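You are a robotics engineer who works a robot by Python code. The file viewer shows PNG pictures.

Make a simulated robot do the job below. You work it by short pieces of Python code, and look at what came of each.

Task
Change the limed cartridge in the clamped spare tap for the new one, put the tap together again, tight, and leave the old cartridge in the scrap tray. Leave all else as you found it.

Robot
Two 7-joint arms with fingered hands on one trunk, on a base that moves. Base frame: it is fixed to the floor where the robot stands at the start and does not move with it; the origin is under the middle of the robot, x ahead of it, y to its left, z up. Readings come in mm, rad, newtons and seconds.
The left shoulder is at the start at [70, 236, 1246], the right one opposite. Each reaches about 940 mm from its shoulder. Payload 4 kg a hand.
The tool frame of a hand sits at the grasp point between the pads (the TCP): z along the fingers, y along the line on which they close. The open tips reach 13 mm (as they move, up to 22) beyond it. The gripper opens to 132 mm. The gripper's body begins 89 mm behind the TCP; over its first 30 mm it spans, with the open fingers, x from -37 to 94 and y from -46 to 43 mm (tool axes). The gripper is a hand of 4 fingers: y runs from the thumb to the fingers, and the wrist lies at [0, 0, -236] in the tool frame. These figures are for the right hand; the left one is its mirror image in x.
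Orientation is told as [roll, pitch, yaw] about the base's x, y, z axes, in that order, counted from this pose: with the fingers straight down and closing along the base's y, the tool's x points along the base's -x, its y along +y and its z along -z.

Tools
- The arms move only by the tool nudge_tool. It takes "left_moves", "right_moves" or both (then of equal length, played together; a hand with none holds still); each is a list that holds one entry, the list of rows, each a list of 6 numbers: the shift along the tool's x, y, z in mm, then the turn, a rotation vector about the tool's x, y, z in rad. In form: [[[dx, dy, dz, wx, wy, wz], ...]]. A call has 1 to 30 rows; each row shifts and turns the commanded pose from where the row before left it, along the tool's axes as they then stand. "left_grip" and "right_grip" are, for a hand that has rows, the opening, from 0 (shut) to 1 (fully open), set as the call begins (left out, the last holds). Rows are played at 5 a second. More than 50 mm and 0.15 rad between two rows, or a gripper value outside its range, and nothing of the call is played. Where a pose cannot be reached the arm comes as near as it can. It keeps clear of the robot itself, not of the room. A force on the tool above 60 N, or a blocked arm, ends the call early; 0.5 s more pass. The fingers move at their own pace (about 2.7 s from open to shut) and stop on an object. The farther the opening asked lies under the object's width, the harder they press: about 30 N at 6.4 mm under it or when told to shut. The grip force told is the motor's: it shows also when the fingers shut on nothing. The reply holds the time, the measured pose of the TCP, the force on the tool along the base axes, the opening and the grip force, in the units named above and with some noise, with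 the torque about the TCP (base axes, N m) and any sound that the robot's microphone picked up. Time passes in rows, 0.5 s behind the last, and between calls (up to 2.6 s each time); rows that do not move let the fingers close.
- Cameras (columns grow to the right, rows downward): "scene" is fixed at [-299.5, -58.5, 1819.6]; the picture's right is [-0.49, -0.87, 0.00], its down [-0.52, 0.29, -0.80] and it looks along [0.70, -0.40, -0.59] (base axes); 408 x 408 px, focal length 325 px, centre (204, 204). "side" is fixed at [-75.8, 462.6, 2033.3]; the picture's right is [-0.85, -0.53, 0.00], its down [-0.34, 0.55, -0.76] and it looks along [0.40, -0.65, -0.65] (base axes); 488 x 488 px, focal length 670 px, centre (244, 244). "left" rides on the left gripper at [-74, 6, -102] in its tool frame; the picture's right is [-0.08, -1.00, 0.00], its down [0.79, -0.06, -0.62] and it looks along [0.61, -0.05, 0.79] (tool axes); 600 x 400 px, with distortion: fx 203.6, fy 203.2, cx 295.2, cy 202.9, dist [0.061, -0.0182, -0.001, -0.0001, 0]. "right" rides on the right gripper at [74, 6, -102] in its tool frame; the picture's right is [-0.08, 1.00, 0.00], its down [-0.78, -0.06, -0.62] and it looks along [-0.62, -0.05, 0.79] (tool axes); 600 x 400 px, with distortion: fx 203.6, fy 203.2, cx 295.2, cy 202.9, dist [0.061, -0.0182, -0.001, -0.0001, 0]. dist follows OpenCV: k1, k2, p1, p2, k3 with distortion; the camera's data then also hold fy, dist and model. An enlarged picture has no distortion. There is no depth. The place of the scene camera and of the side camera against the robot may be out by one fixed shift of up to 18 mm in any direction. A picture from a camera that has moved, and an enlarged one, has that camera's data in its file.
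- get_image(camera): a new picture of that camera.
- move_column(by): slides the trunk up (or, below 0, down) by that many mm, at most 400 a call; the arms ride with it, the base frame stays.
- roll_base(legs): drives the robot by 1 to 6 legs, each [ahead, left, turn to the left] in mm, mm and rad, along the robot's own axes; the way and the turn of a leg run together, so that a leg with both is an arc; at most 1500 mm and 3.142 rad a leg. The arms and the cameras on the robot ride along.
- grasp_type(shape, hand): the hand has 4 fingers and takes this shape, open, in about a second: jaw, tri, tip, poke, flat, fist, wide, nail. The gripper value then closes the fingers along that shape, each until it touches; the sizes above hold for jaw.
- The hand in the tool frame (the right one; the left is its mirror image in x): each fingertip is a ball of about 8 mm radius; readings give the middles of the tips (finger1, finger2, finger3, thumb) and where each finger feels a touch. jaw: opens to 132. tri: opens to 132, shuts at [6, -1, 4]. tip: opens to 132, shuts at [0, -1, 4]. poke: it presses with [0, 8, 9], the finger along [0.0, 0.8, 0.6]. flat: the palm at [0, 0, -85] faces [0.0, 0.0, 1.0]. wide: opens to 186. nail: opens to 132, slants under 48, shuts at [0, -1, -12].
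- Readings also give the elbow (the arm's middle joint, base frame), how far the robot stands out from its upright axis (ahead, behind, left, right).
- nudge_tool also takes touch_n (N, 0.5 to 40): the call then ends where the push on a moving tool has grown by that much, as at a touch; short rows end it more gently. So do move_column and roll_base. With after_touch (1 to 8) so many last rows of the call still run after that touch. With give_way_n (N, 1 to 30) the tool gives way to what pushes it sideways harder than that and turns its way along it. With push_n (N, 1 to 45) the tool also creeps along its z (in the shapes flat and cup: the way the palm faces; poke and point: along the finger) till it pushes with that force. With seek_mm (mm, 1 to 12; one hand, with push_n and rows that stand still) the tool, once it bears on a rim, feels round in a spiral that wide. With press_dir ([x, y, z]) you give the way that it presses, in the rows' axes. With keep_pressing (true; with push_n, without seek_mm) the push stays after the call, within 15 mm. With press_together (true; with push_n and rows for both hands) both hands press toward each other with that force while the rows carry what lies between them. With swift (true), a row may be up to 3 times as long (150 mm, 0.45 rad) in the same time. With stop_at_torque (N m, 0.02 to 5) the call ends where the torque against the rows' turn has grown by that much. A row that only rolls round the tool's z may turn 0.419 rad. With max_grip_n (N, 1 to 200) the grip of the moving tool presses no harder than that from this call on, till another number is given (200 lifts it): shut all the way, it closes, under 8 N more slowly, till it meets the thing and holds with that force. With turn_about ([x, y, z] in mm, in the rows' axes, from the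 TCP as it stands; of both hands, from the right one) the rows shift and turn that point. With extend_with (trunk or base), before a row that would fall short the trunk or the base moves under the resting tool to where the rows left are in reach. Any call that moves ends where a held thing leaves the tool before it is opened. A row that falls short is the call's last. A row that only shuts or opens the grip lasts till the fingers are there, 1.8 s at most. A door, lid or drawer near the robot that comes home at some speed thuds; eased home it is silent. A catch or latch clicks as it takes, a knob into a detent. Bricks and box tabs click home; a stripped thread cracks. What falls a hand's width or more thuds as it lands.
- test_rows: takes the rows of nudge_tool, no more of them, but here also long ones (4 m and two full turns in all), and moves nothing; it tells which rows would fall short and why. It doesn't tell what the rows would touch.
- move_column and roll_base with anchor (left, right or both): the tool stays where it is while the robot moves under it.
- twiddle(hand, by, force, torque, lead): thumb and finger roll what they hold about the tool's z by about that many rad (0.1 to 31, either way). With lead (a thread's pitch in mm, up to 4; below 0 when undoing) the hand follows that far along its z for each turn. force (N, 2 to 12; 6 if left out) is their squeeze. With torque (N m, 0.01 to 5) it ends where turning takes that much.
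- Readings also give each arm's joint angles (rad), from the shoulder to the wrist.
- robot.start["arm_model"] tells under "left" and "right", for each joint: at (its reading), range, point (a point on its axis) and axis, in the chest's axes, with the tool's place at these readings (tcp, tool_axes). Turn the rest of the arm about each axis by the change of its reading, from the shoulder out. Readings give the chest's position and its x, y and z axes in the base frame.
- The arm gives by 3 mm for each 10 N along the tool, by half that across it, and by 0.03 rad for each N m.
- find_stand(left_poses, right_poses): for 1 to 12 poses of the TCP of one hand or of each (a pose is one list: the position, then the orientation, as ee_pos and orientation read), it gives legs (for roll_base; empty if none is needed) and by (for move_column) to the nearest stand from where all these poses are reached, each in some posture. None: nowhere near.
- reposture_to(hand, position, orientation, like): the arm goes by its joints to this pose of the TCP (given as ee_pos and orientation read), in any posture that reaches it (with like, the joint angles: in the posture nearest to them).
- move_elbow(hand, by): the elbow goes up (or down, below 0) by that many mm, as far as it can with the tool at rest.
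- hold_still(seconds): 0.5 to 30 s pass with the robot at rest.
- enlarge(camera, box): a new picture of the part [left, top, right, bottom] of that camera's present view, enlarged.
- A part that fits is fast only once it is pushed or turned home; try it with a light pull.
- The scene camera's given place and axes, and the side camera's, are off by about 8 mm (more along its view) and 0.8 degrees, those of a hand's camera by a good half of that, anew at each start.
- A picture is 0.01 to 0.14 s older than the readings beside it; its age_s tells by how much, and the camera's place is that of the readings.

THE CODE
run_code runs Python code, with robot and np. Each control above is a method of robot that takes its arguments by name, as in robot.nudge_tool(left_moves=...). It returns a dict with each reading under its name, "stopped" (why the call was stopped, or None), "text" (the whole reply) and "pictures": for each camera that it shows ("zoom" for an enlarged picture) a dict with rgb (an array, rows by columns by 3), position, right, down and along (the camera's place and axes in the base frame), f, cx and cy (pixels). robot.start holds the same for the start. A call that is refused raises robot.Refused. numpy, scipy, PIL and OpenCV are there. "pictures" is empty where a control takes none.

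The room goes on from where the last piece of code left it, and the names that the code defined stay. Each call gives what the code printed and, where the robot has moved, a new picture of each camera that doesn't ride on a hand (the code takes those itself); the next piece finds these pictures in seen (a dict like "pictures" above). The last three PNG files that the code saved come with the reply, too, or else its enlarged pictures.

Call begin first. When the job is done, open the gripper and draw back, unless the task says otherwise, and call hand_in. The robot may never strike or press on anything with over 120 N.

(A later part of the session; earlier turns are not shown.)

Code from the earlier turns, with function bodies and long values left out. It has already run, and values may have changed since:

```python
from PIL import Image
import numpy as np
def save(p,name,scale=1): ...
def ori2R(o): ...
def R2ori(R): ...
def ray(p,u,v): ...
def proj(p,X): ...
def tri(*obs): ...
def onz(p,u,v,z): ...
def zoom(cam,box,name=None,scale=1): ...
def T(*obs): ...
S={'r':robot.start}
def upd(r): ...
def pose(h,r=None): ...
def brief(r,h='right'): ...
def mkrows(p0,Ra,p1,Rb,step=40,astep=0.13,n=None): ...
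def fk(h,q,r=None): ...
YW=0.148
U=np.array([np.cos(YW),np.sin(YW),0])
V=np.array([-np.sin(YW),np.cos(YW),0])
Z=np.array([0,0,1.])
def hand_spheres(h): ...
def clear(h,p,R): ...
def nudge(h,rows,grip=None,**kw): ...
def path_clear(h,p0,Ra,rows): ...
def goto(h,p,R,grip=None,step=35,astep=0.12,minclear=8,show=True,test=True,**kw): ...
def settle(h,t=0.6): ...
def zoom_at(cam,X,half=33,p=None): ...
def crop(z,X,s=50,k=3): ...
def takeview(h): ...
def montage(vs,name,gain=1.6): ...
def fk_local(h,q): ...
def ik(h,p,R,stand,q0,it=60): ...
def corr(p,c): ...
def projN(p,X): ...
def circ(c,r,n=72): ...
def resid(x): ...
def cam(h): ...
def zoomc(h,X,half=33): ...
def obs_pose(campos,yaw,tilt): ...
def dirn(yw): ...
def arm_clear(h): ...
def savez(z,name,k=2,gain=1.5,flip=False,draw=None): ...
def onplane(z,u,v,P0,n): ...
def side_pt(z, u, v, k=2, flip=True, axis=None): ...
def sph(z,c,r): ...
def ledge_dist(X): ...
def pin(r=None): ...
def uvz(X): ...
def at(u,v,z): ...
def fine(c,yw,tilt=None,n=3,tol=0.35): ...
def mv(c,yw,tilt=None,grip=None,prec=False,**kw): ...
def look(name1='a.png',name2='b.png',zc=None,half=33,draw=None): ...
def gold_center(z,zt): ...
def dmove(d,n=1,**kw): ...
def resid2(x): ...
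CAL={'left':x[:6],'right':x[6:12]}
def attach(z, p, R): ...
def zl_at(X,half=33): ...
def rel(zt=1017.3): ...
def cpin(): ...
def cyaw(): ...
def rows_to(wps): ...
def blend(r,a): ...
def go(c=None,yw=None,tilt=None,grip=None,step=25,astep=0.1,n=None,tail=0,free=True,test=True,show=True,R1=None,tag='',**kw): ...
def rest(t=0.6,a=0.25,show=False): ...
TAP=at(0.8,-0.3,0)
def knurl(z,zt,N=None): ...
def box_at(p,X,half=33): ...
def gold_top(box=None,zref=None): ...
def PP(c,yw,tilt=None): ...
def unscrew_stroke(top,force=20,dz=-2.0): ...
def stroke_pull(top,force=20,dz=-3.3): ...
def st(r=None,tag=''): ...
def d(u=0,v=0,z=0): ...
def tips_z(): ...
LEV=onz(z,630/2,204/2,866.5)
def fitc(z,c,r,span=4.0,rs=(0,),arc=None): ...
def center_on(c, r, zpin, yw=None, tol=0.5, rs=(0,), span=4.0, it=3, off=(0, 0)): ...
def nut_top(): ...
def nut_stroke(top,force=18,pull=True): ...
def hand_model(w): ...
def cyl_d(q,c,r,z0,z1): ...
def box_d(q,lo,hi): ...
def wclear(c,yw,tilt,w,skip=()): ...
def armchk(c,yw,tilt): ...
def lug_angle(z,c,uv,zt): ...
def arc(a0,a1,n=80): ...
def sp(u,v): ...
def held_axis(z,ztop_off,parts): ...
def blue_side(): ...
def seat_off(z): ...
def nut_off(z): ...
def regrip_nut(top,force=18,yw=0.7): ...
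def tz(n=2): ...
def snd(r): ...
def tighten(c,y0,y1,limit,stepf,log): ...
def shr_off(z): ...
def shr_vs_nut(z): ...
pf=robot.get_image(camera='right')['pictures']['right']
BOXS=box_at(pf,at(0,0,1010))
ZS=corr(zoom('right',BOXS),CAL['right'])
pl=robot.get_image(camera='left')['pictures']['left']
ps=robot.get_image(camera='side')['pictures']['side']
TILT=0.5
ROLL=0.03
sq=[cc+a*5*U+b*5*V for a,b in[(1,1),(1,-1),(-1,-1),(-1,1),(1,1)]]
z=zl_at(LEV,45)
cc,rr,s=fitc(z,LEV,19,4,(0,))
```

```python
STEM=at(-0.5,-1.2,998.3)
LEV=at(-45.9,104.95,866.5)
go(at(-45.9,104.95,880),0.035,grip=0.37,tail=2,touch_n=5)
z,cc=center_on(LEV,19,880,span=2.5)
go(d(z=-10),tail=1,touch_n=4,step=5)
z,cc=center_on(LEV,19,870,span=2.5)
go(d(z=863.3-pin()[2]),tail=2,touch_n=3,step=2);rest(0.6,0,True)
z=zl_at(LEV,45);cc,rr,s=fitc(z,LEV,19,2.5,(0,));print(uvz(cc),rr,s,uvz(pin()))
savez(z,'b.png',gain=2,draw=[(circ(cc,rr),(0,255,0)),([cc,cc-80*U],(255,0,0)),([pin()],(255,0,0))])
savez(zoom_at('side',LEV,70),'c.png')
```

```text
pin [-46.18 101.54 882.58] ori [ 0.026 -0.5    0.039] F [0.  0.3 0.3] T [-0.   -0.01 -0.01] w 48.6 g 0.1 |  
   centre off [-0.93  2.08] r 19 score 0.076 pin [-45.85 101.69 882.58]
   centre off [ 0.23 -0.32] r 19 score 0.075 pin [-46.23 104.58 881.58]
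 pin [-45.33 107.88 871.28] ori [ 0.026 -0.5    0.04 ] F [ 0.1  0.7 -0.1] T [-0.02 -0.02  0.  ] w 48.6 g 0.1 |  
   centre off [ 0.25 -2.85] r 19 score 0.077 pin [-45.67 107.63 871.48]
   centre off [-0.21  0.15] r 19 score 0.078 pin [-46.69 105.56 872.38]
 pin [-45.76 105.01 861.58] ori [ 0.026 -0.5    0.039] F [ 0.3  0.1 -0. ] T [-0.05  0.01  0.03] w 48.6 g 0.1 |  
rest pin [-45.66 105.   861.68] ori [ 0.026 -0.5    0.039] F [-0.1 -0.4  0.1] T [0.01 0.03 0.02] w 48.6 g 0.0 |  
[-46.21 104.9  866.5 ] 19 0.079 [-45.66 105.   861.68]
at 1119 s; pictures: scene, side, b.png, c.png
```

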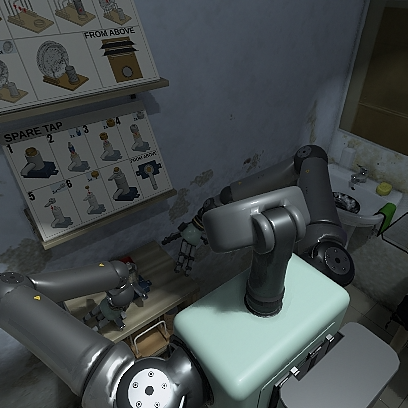

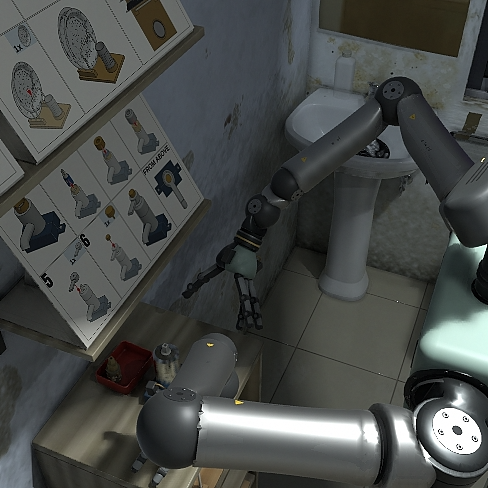

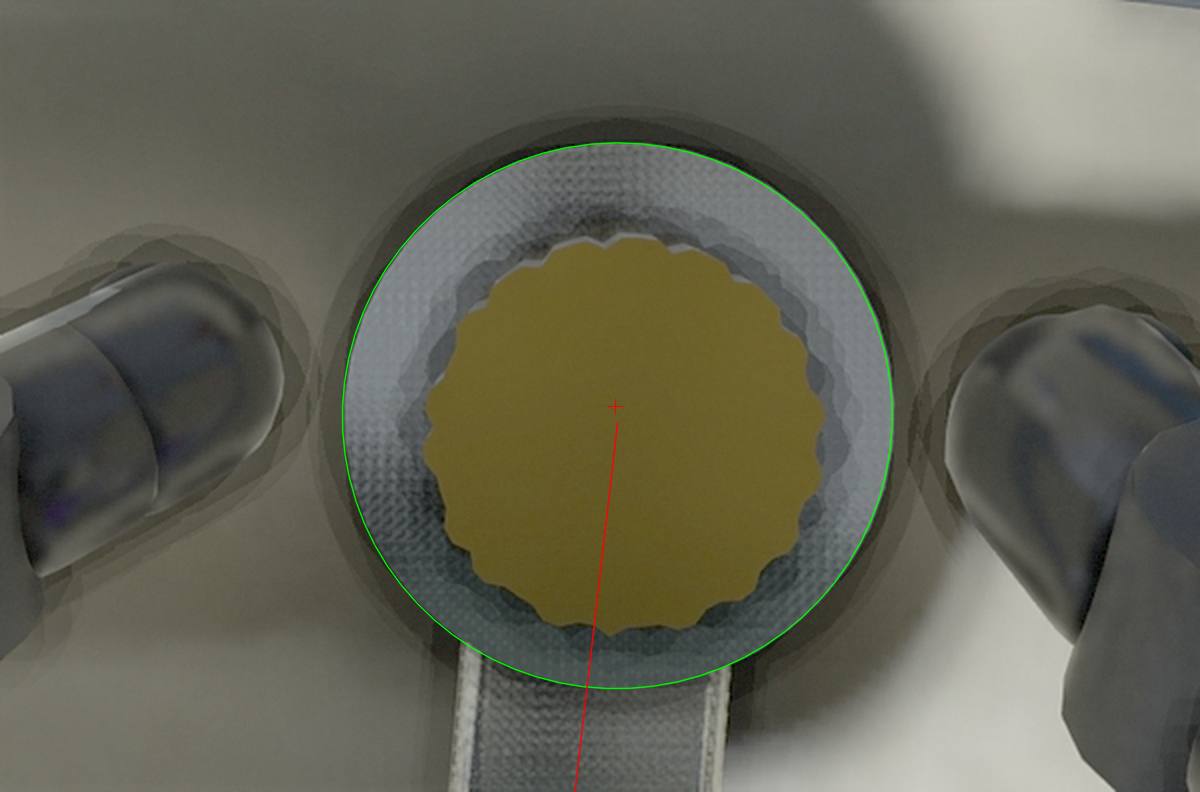

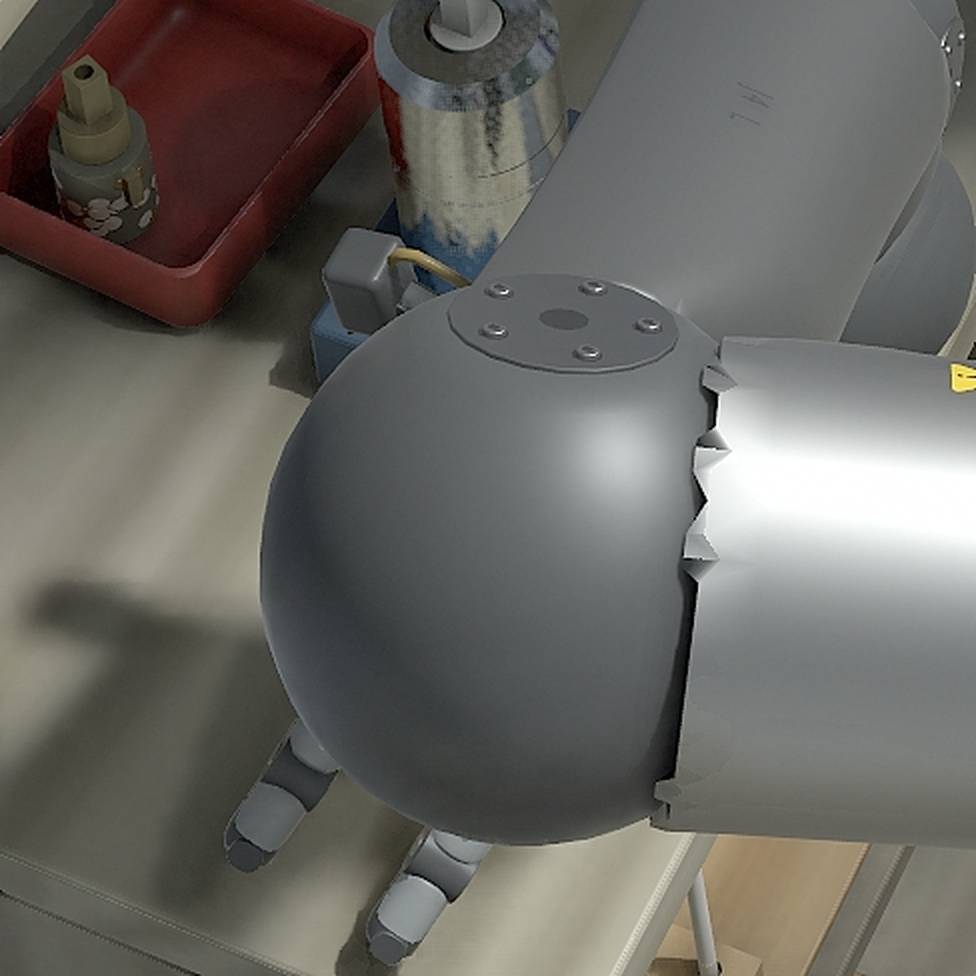

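```python
go(grip=0.0,tail=7,max_grip_n=28)
z=zl_at(LEV,45);cc,rr,s=fitc(z,LEV,19,2.5,(0,));print(uvz(cc),rr,s,uvz(pin()),S['r'].get('left_touch'))
savez(z,'a.png',gain=2,draw=[(circ(cc,rr),(0,255,0)),([cc,cc-80*U],(255,0,0)),([pin()],(255,0,0))])
DZL=866.5-pin()[2];print(DZL)
go(d(z=15),step=4,tail=3)
z=zl_at(pin(),45);cc,rr,s=fitc(z,pin()+DZL*Z,19,2.5,(0,));print(uvz(cc),rr,s,uvz(pin()))
savez(z,'b.png',gain=2,draw=[(circ(cc,rr),(0,255,0)),([cc,cc-80*U],(255,0,0)),([pin()],(255,0,0))])
pl=robot.get_image(camera='left')['pictures']['left'];savez(pl,'c.png',gain=2)
```

```text
pin [-45.65 105.1  861.87] ori [ 0.029 -0.498  0.036] F [0.1 0.  0.2] T [0.1  0.08 0.  ] w 33.4 g 27.8 |  {'left_touch': [None, [-0.6, 18.6, 4.6], [25.4, 83.5, 7.1], [1.7, -18.5, 2.2]]}
[-47.26 104.65 866.5 ] 19 0.073 [-45.65 105.1  861.87] [None, [-0.6, 18.6, 4.6], [25.4, 83.5, 7.1], [1.7, -18.5, 2.2]]
4.627400208500831
 pin [-47.1  105.51 875.77] ori [ 0.026 -0.499  0.037] F [-0.2  0.4 -1.4] T [-0.02 -0.02  0.  ] w 33.4 g 27.7 |  {'left_touch': [None, [-1.0, 18.9, 4.9], None, [2.0, -19.5, 1.9]]}
[-48.24 105.38 880.4 ] 19 0.071 [-47.1  105.51 875.77]
at 1124 s; pictures: scene, side, a.png, b.png, c.png
```

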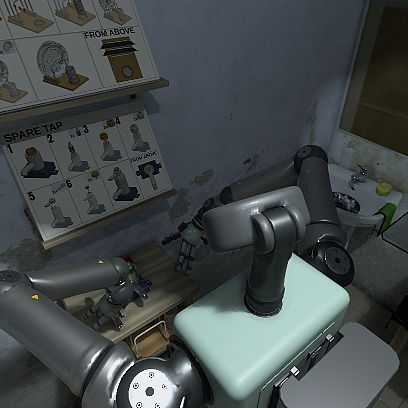

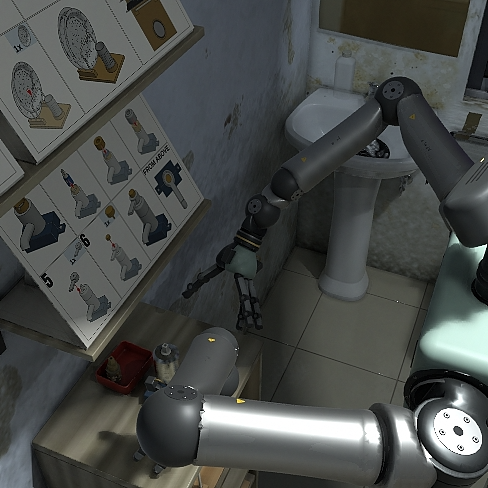

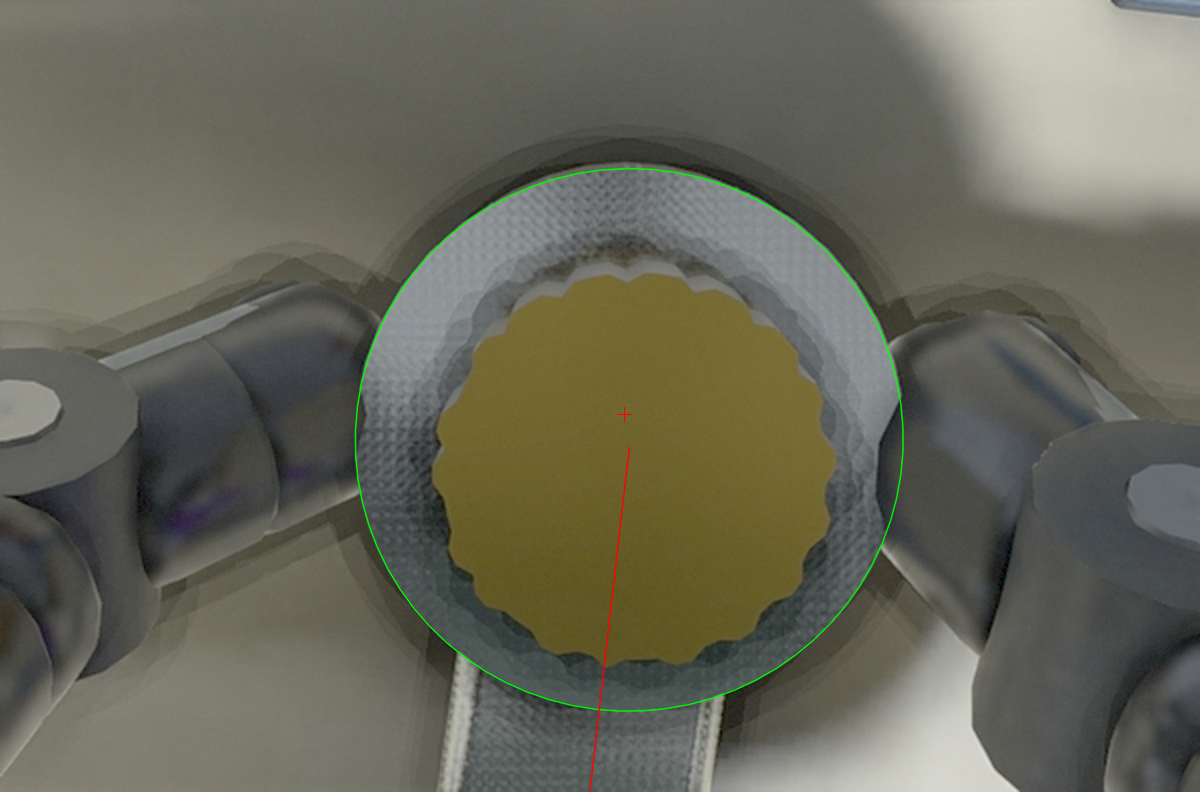

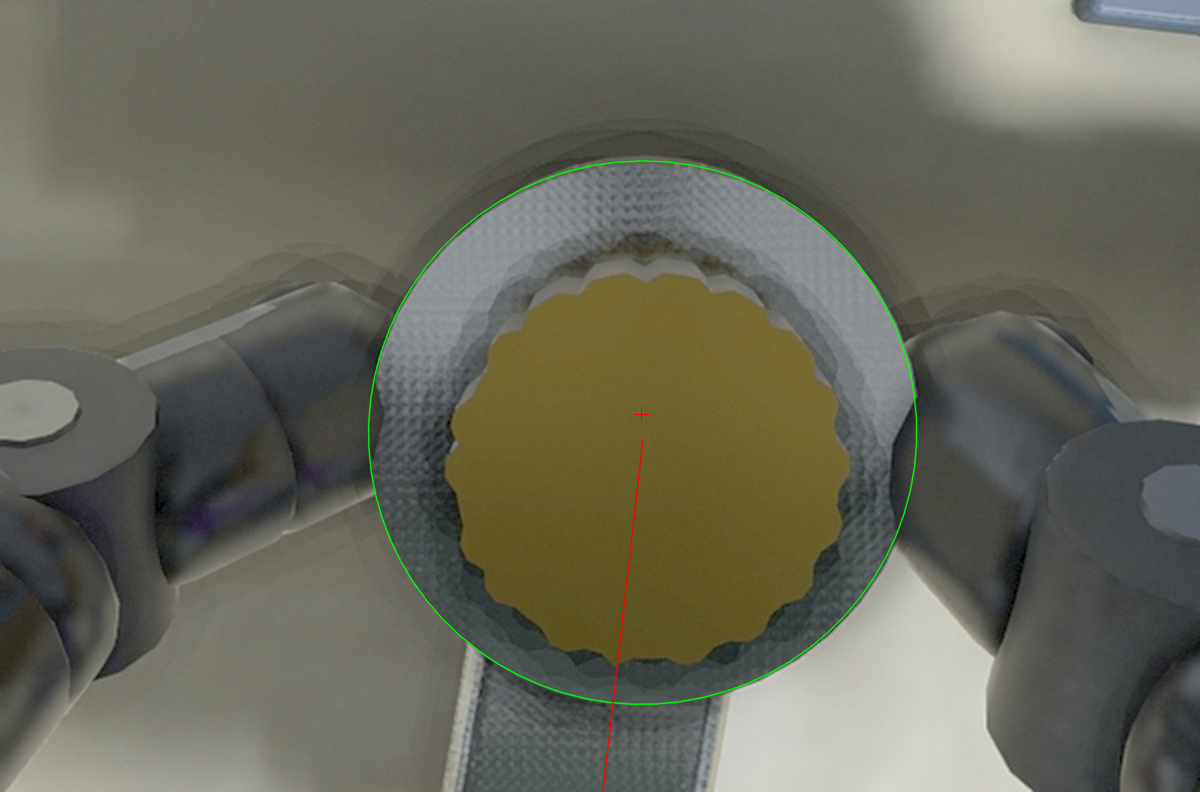

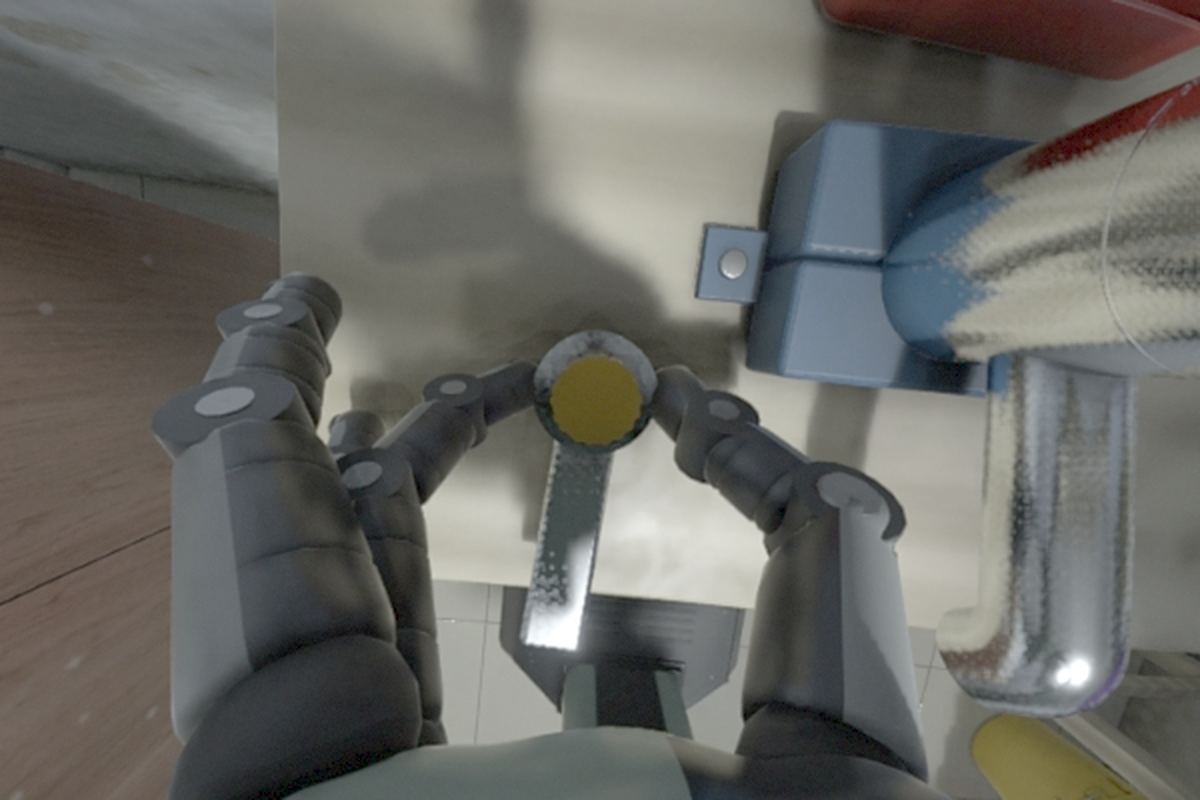

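```python
go(at(-46,105,1026),step=15,tail=1)
go(at(0,0,1026),step=12,tail=2);rest(0.6,0.2,True)
z=zl_at(pin(),45);cc,rr,s=fitc(z,pin()+DZL*Z,19,2.5,(0,));print(uvz(cc),rr,s,uvz(pin()))
savez(z,'a.png',gain=2,draw=[(circ(cc,rr),(0,255,0)),([cc,cc-80*U],(255,0,0)),([pin()],(255,0,0))])
zr=zoomc('right',at(0,0,1015),35);savez(zr,'b.png',flip=True,gain=2,draw=[([at(-40,0,1012),at(40,0,1012)],(255,0,0)),([at(0,0,990),at(0,0,1050)],(255,0,0))])
zr2=zoomc('right',at(-35,0,1015),60);savez(zr2,'c.png',flip=True,gain=2,draw=[([at(-100,0,1012),at(40,0,1012)],(255,0,0))])
```

```text
pin [ -46.05  105.15 1027.77] ori [ 0.026 -0.499  0.037] F [ 0.7 -0.2 -0.9] T [ 0.03 -0.    0.  ] w 33.4 g 28.4 |  {'left_touch': [None, [-1.3, 19.2, 5.1], None, [1.5, -18.8, 1.9]]}
 pin [   0.02    1.83 1027.07] ori [ 0.026 -0.499  0.037] F [ 0.4  0.2 -1. ] T [-0.05 -0.04 -0.02] w 33.4 g 28.4 |  {'left_touch': [None, [-0.5, 18.8, 5.6], None, [2.1, -19.1, 1.3]]}
rest pin [   0.09    1.62 1027.17] ori [ 0.026 -0.499  0.037] F [-0.1 -0.  -1.4] T [ 0.03 -0.    0.04] w 33.4 g 28.0 |  {'left_touch': [None, [-1.6, 18.4, 4.4], None, [1.8, -18.0, 2.2]]}
[  -1.25    1.41 1031.8 ] 19 0.067 [   0.09    1.62 1027.17]
at 1129 s; pictures: scene, side, a.png, b.png, c.png
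```

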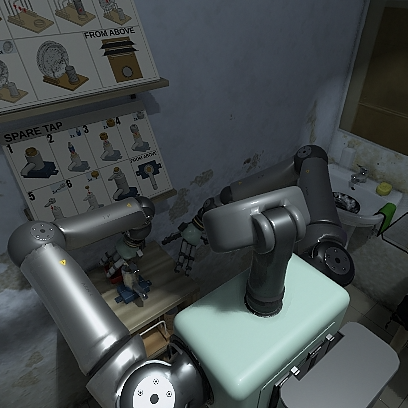

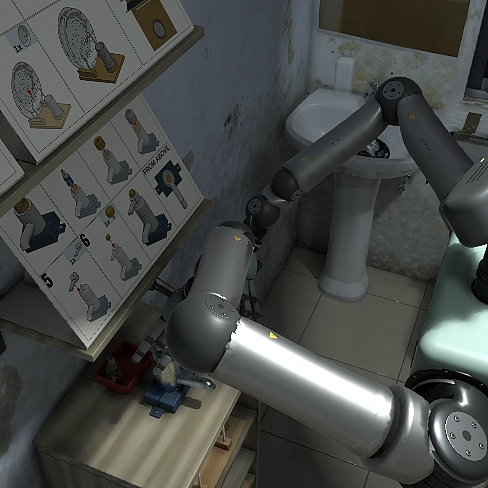

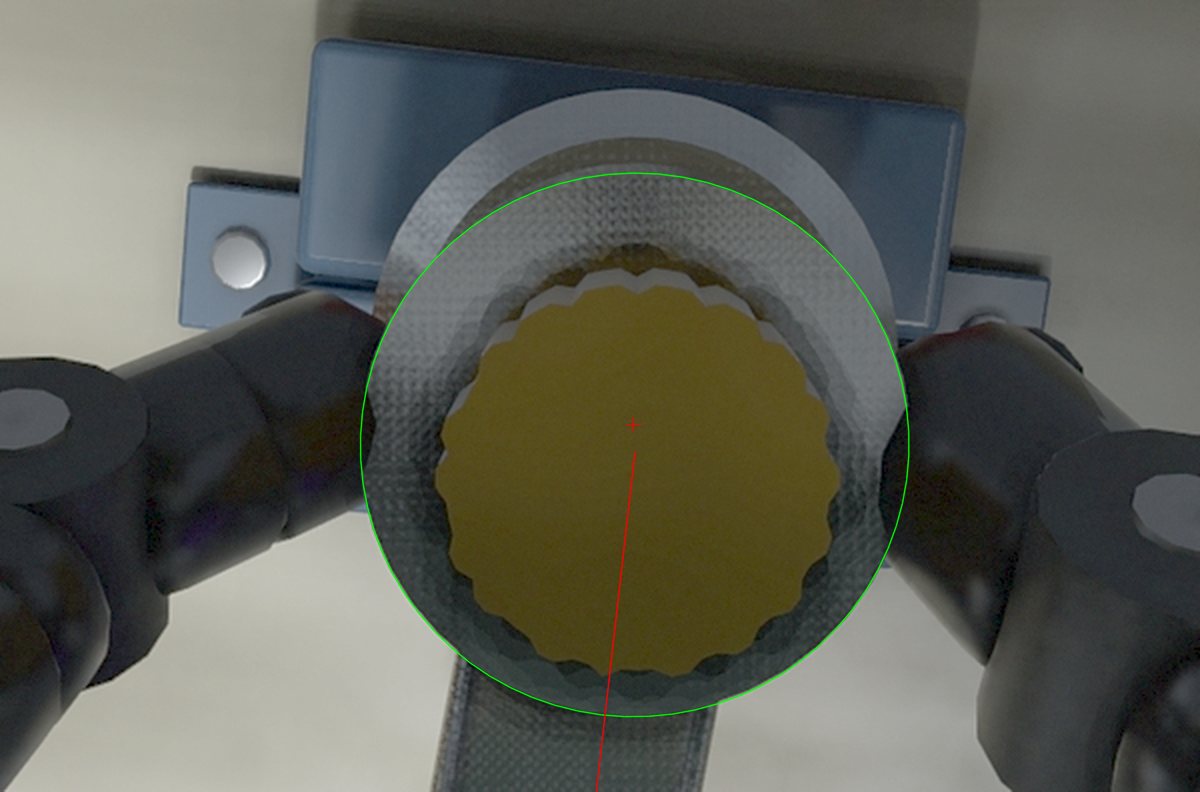

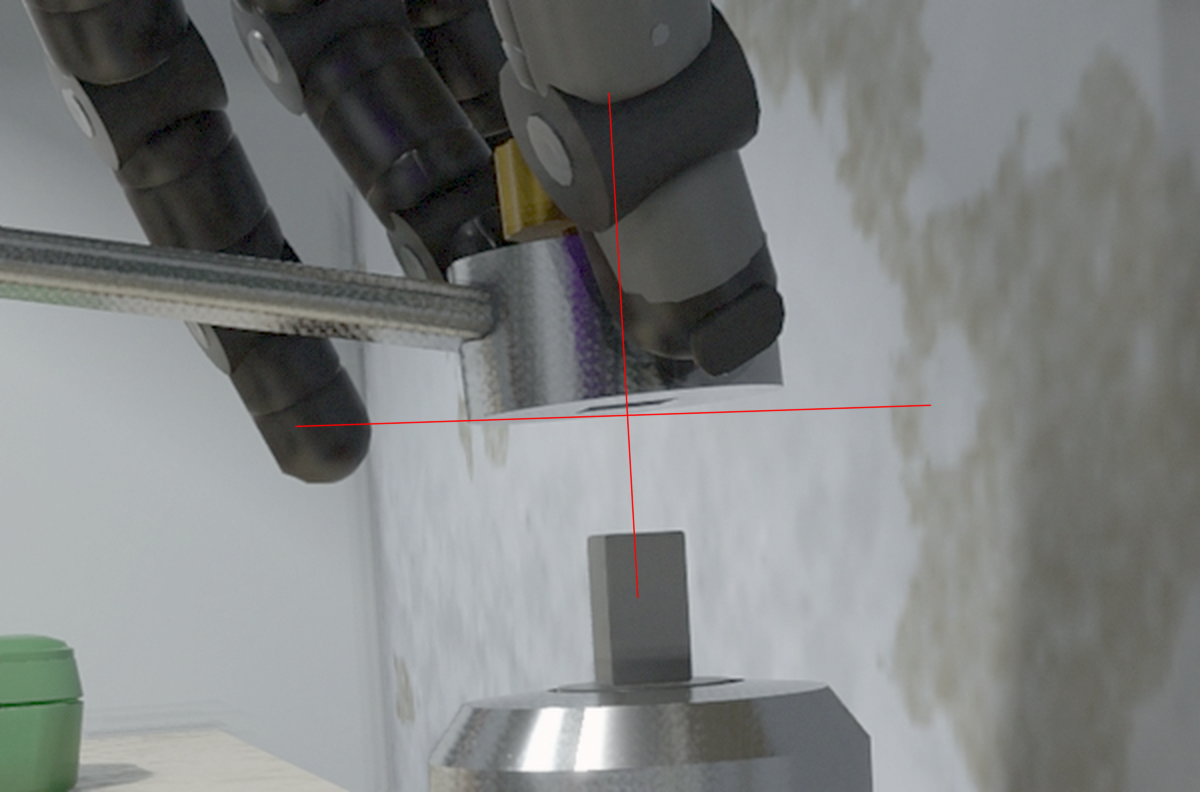

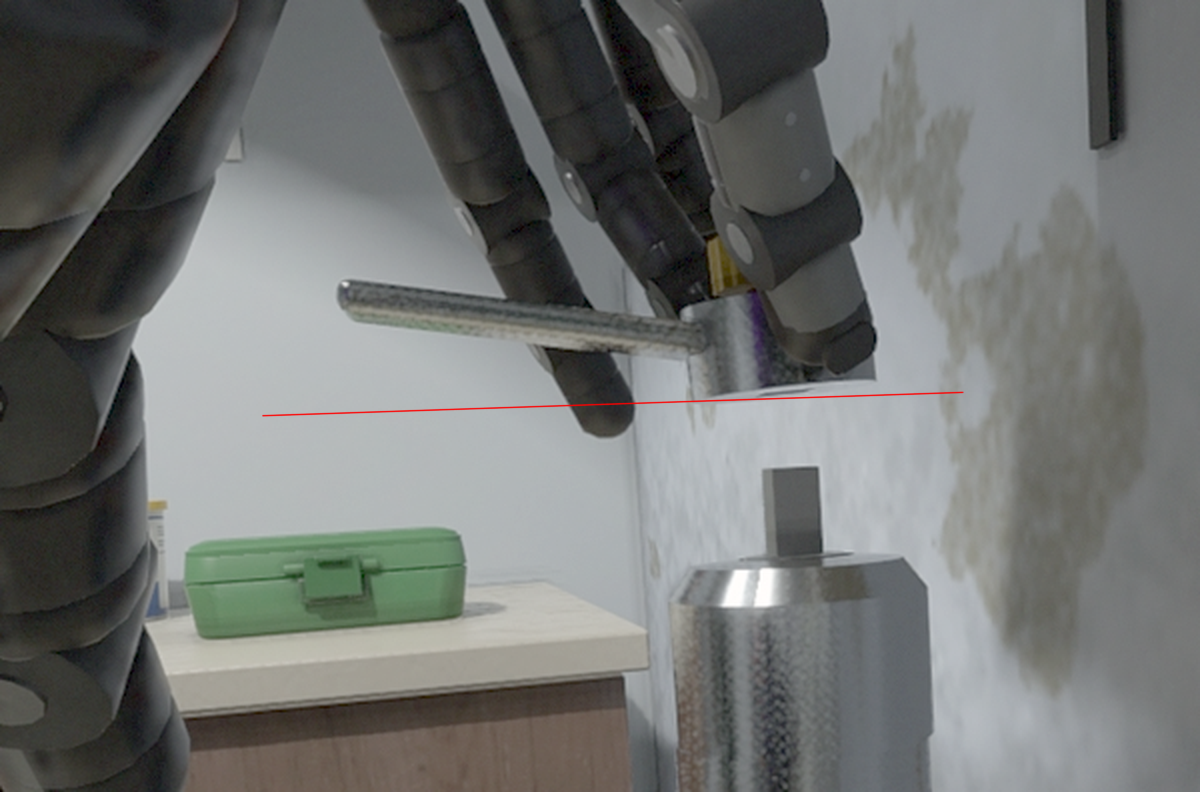

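```python
TILT=0.43
go(at(0.0,-1.2,1015.5),0.09,step=5,tail=2,touch_n=3);rest(0.5,0.0,True)
def levlook(k=''):
    z=zl_at(pin(),45);cc,rr,s=fitc(z,pin()+DZL*Z,19,2.5,(0,));print('hub top',uvz(cc),rr,s,'pin',uvz(pin()))
    savez(z,'a.png',gain=2,draw=[(circ(cc,rr),(0,255,0)),([cc,cc-80*U],(255,0,0)),([pin()],(255,0,0))])
    zr=zoomc('right',at(0,0,1003),24);savez(zr,'b.png',flip=True,gain=1.5)
    zf=zl_at(pin()-45*U,60);savez(zf,'c.png',gain=2,draw=[([cc+V*s*9.3-5*Z-19*U,cc+V*s*9.3-100*U+8*Z],(255,0,0)) for s in(-1,1)])
    return z,zr,cc
z,zr,cc=levlook()
```

```text
pin [   1.61   -1.68 1016.33] ori [ 0.028 -0.43   0.091] F [-0.3  0.  -1.4] T [-0.   -0.02  0.  ] w 33.4 g 27.5 |  {'left_touch': [None, [-1.1, 19.2, 4.3], None, [2.4, -19.0, 2.4]]}
rest pin [   1.43   -1.56 1016.23] ori [ 0.028 -0.431  0.091] F [ 0.2  0.2 -1. ] T [ 0.    0.   -0.01] w 33.4 g 28.0 |  {'left_touch': [None, [-0.5, 19.0, 5.4], None, [2.7, -18.9, 2.0]]}
hub top [   0.25   -1.99 1020.86] 19 0.065 pin [   1.43   -1.56 1016.23]
at 1131 s; pictures: scene, side, a.png, b.png, c.png
```

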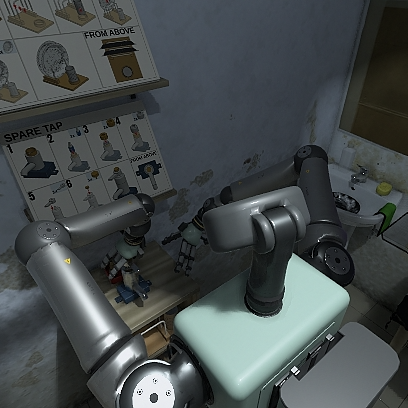

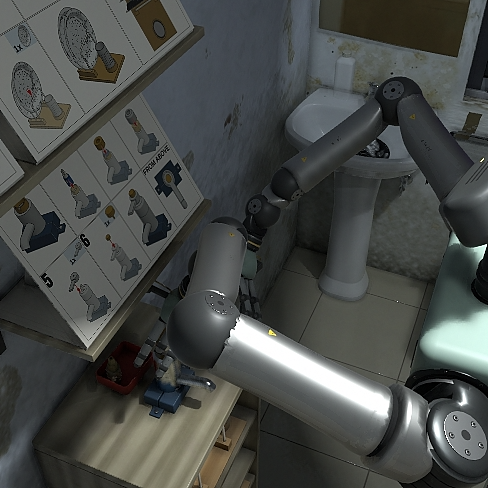

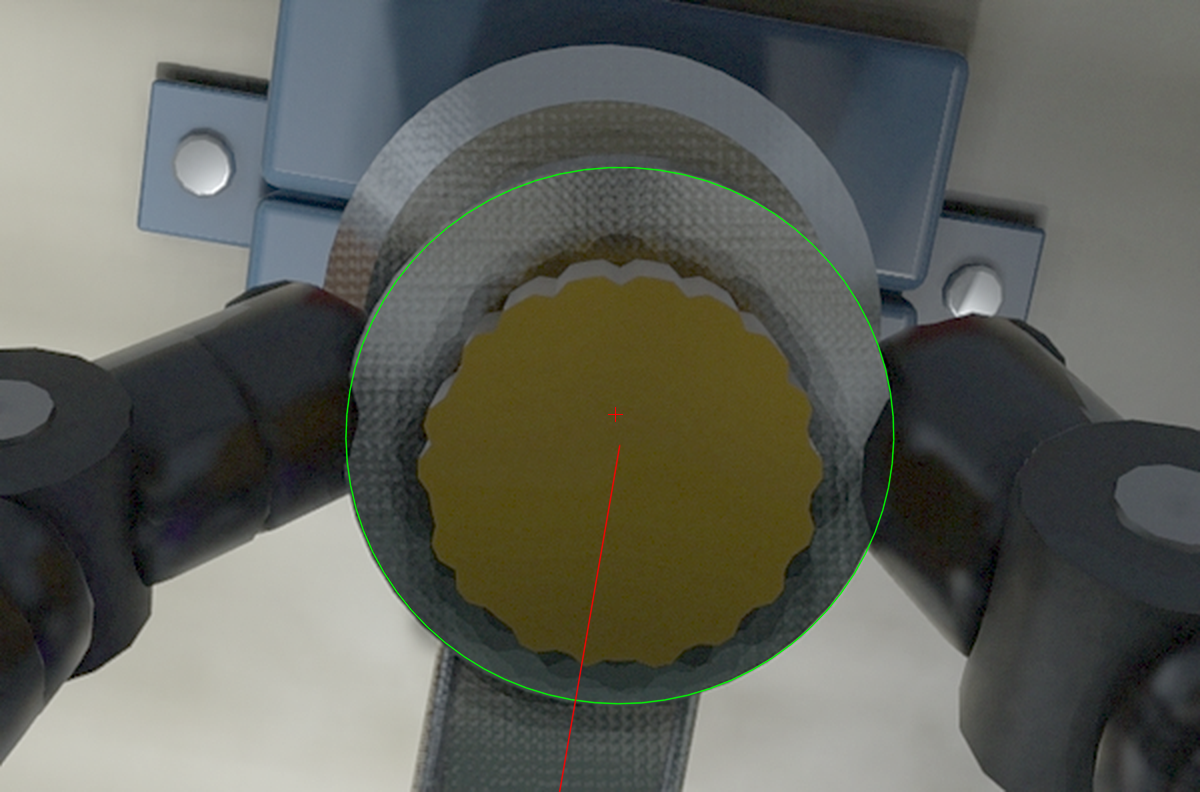

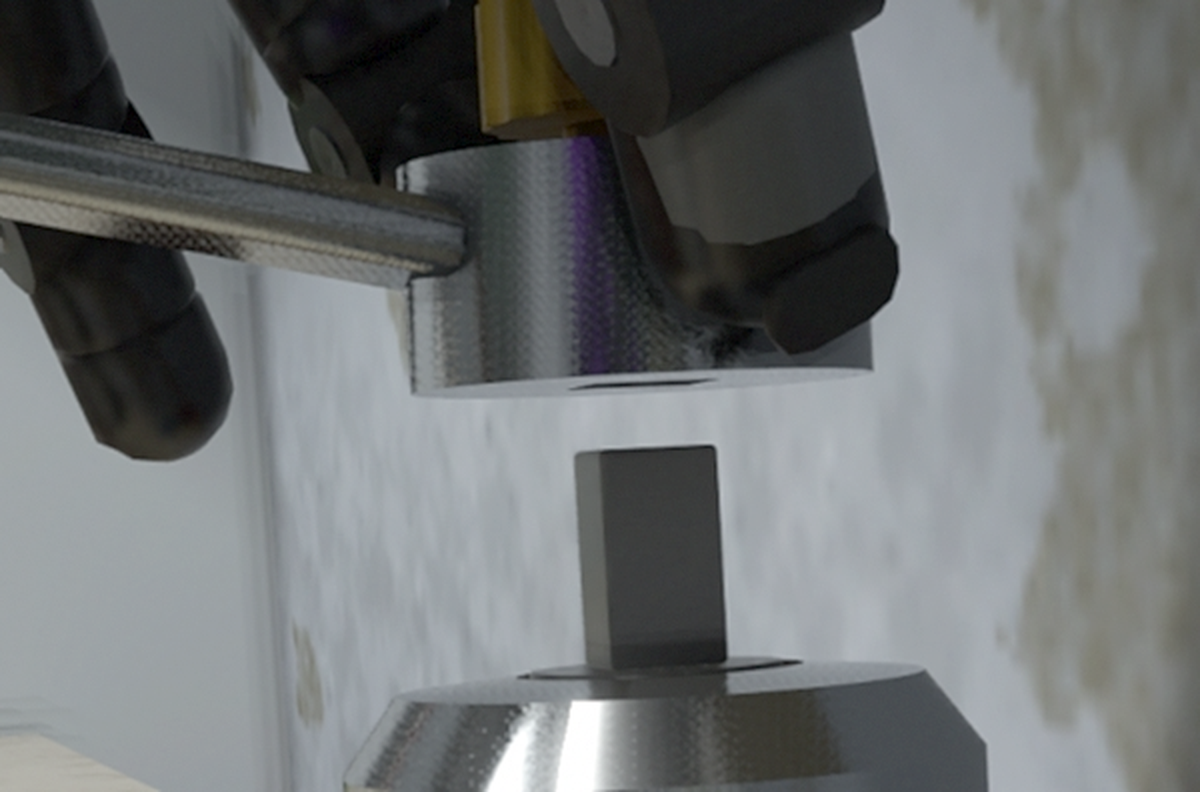

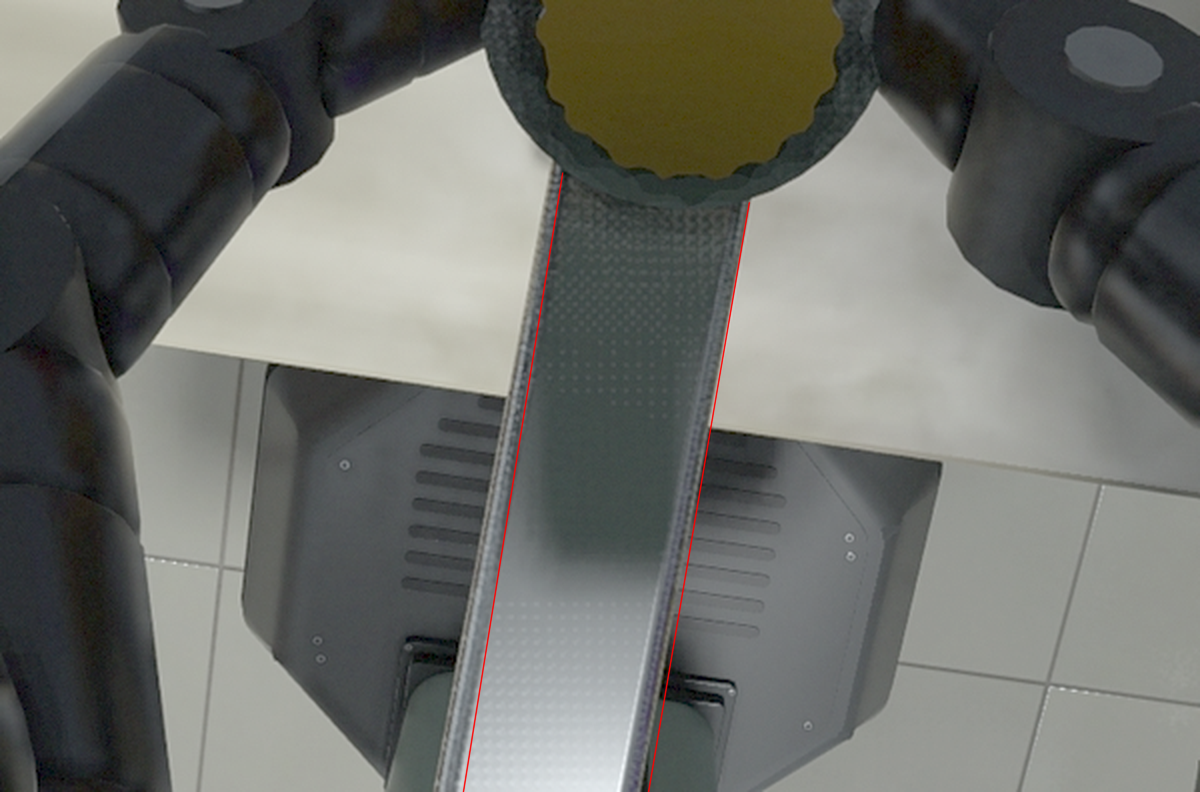

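```python
print('cam',uvz(zr['position']))
for pts in ([(412,394),(873,369)],[(640,368),(640,394)],[(345,785),(987,745)],[(405,703),(924,671)]):
    print([side_pt(zr,*p) for p in pts])
cam_=zr['position'];D=np.linalg.norm((cam_-TAP)[:2]);print('expected minor',(1003.5-cam_[2])/D)
a=YW+np.linspace(-1.25,1.25,80)
for zz,r0 in((973,26),(980,21)):
    c2,r2,s2=fitc(z,at(0,-0.8,zz),r0,2.5,(-1,-0.5,0,0.5,1),arc=a);print(zz,uvz(c2),r2,s2)
g,_=gold_center(z,cc[2]+12.6);print('gold',uvz(g),'hub',uvz(cc))
```

```text
cam [ -81.59 -270.99  994.34]
[array([ -18.9, 1003.4]), array([  19.5, 1003.4])]
[array([   0.1, 1004.5]), array([  -0. , 1002.4])]
[array([-26.7, 971.1]), array([ 27.6, 971.4])]
[array([-21.2, 977.7]), array([ 22.6, 978. ])]
expected minor 0.03235923675544228
973 [  0.82  -0.72 973.  ] 26.65 0.08
980 [  0.84  -0.62 980.  ] 21.85 0.072
gold [   1.17   -1.77 1033.46] hub [   0.25   -1.99 1020.86]
at 1131 s; pictures: none, as the robot has not moved
```

```python
ROLL=0.05
go(d(0,1.0,-3.0),0.10,n=3,tail=2,touch_n=2.5);rest(0.5,0.0)
def relshroud(show=True):
    z=zl_at(pin(),45);cc,rr,s=fitc(z,pin()+DZL*Z-1.2*U,19,2.0,(0,))
    c2,r2,s2=fitc(z,at(0.8,-0.7,973),26.65,2.5,(0,),arc=YW+np.linspace(-1.25,1.25,80))
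    e=(uvz(cc)-uvz(c2))[:2]
    if show: print('hub-shroud',np.round(e,2),s,s2,'pin',uvz(pin()))
    return e,z
e,z=relshroud()
zr=zoomc('right',at(0,0,1003),24);savez(zr,'b.png',flip=True,gain=1.5)
```

```text
pin [   2.26    0.23 1011.53] ori [ 0.045 -0.429  0.101] F [-0.2  0.2 -1.4] T [ 0.02 -0.01  0.  ] w 33.4 g 28.5 |  {'left_touch': [None, [-1.2, 19.4, 5.4], None, [1.7, -20.0, 1.6]]}
hub-shroud [-0.48  0.04] 0.066 0.08 pin [   2.26    0.23 1011.63]
at 1133 s; pictures: scene, side, b.png
```

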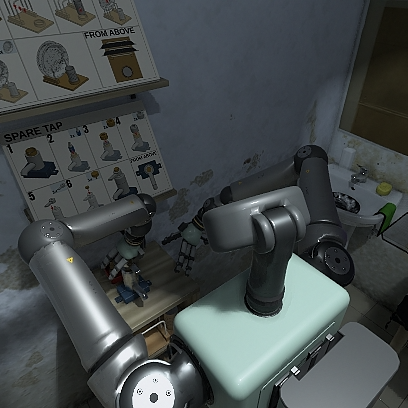

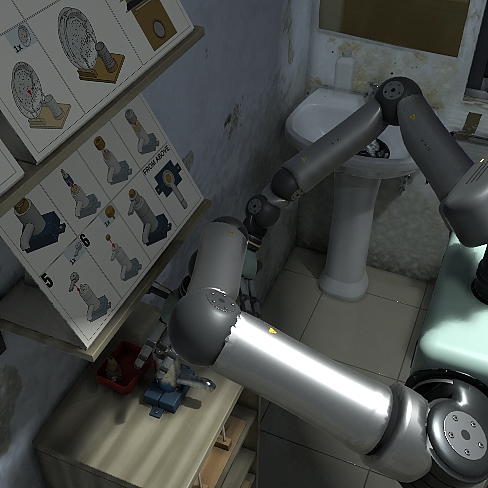

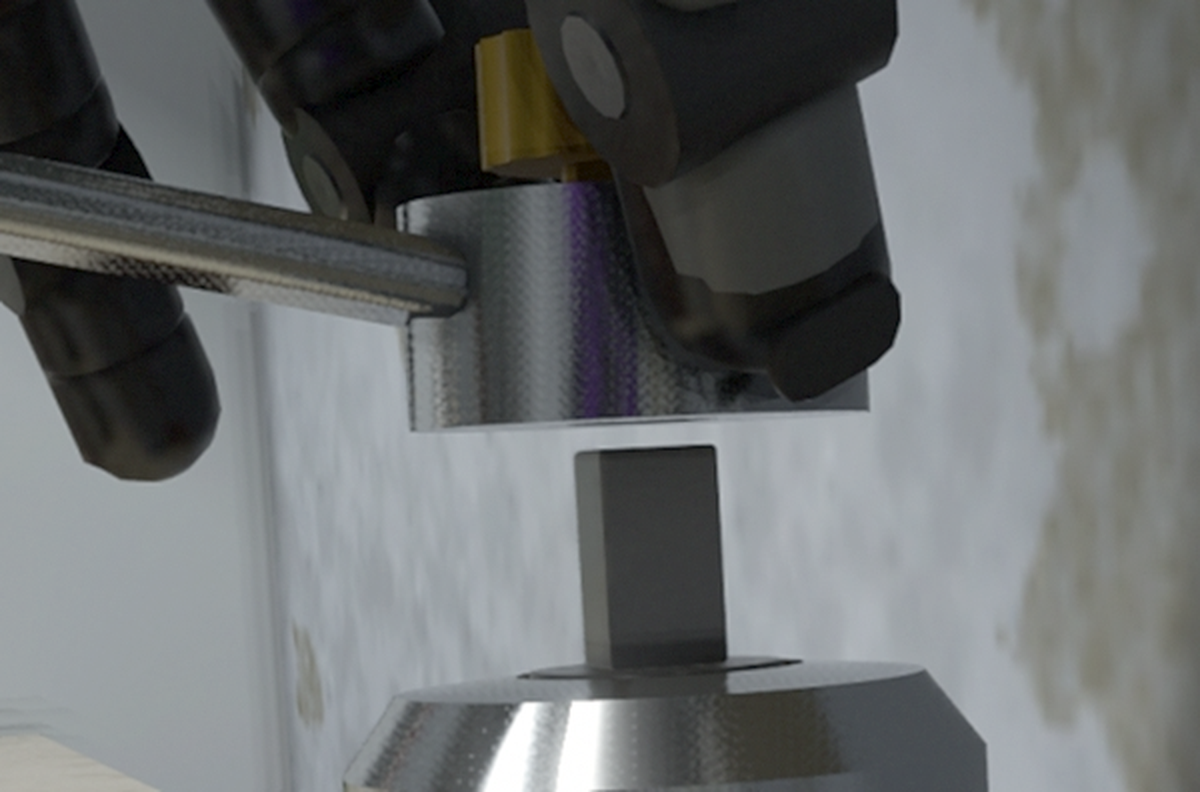

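```python
r=go(d(0.2,-0.3,-7),n=10,tail=1,touch_n=2.5);rest(0.5,0.0,True)
e,z=relshroud()
savez(z,'a.png',gain=2)
zr=zoomc('right',at(0,0,1003),24);savez(zr,'b.png',flip=True,gain=1.5)
```

```text
pin [   0.89   -0.88 1007.13] ori [ 0.045 -0.429  0.101] F [1.1 0.3 0.1] T [ 0.02 -0.03 -0.02] w 33.3 g 27.5 | stopped in row 10 (left hand): the force on the tool changed by as much as was asked; the  {'left_touch': [None, [-0.6, 19.3, 5.3], None, [2.2, -19.2, 2.0]]}
rest pin [   0.9    -0.78 1007.13] ori [ 0.045 -0.429  0.101] F [ 2.1  0.1 -1. ] T [-0.03 -0.05  0.  ] w 33.3 g 28.0 |  {'left_touch': [None, [-0.2, 19.3, 5.3], None, [1.8, -18.8, 1.6]]}
hub-shroud [-1.27 -0.56] 0.07 0.08 pin [   0.9    -0.78 1007.13]
at 1136 s; pictures: scene, side, a.png, b.png
```

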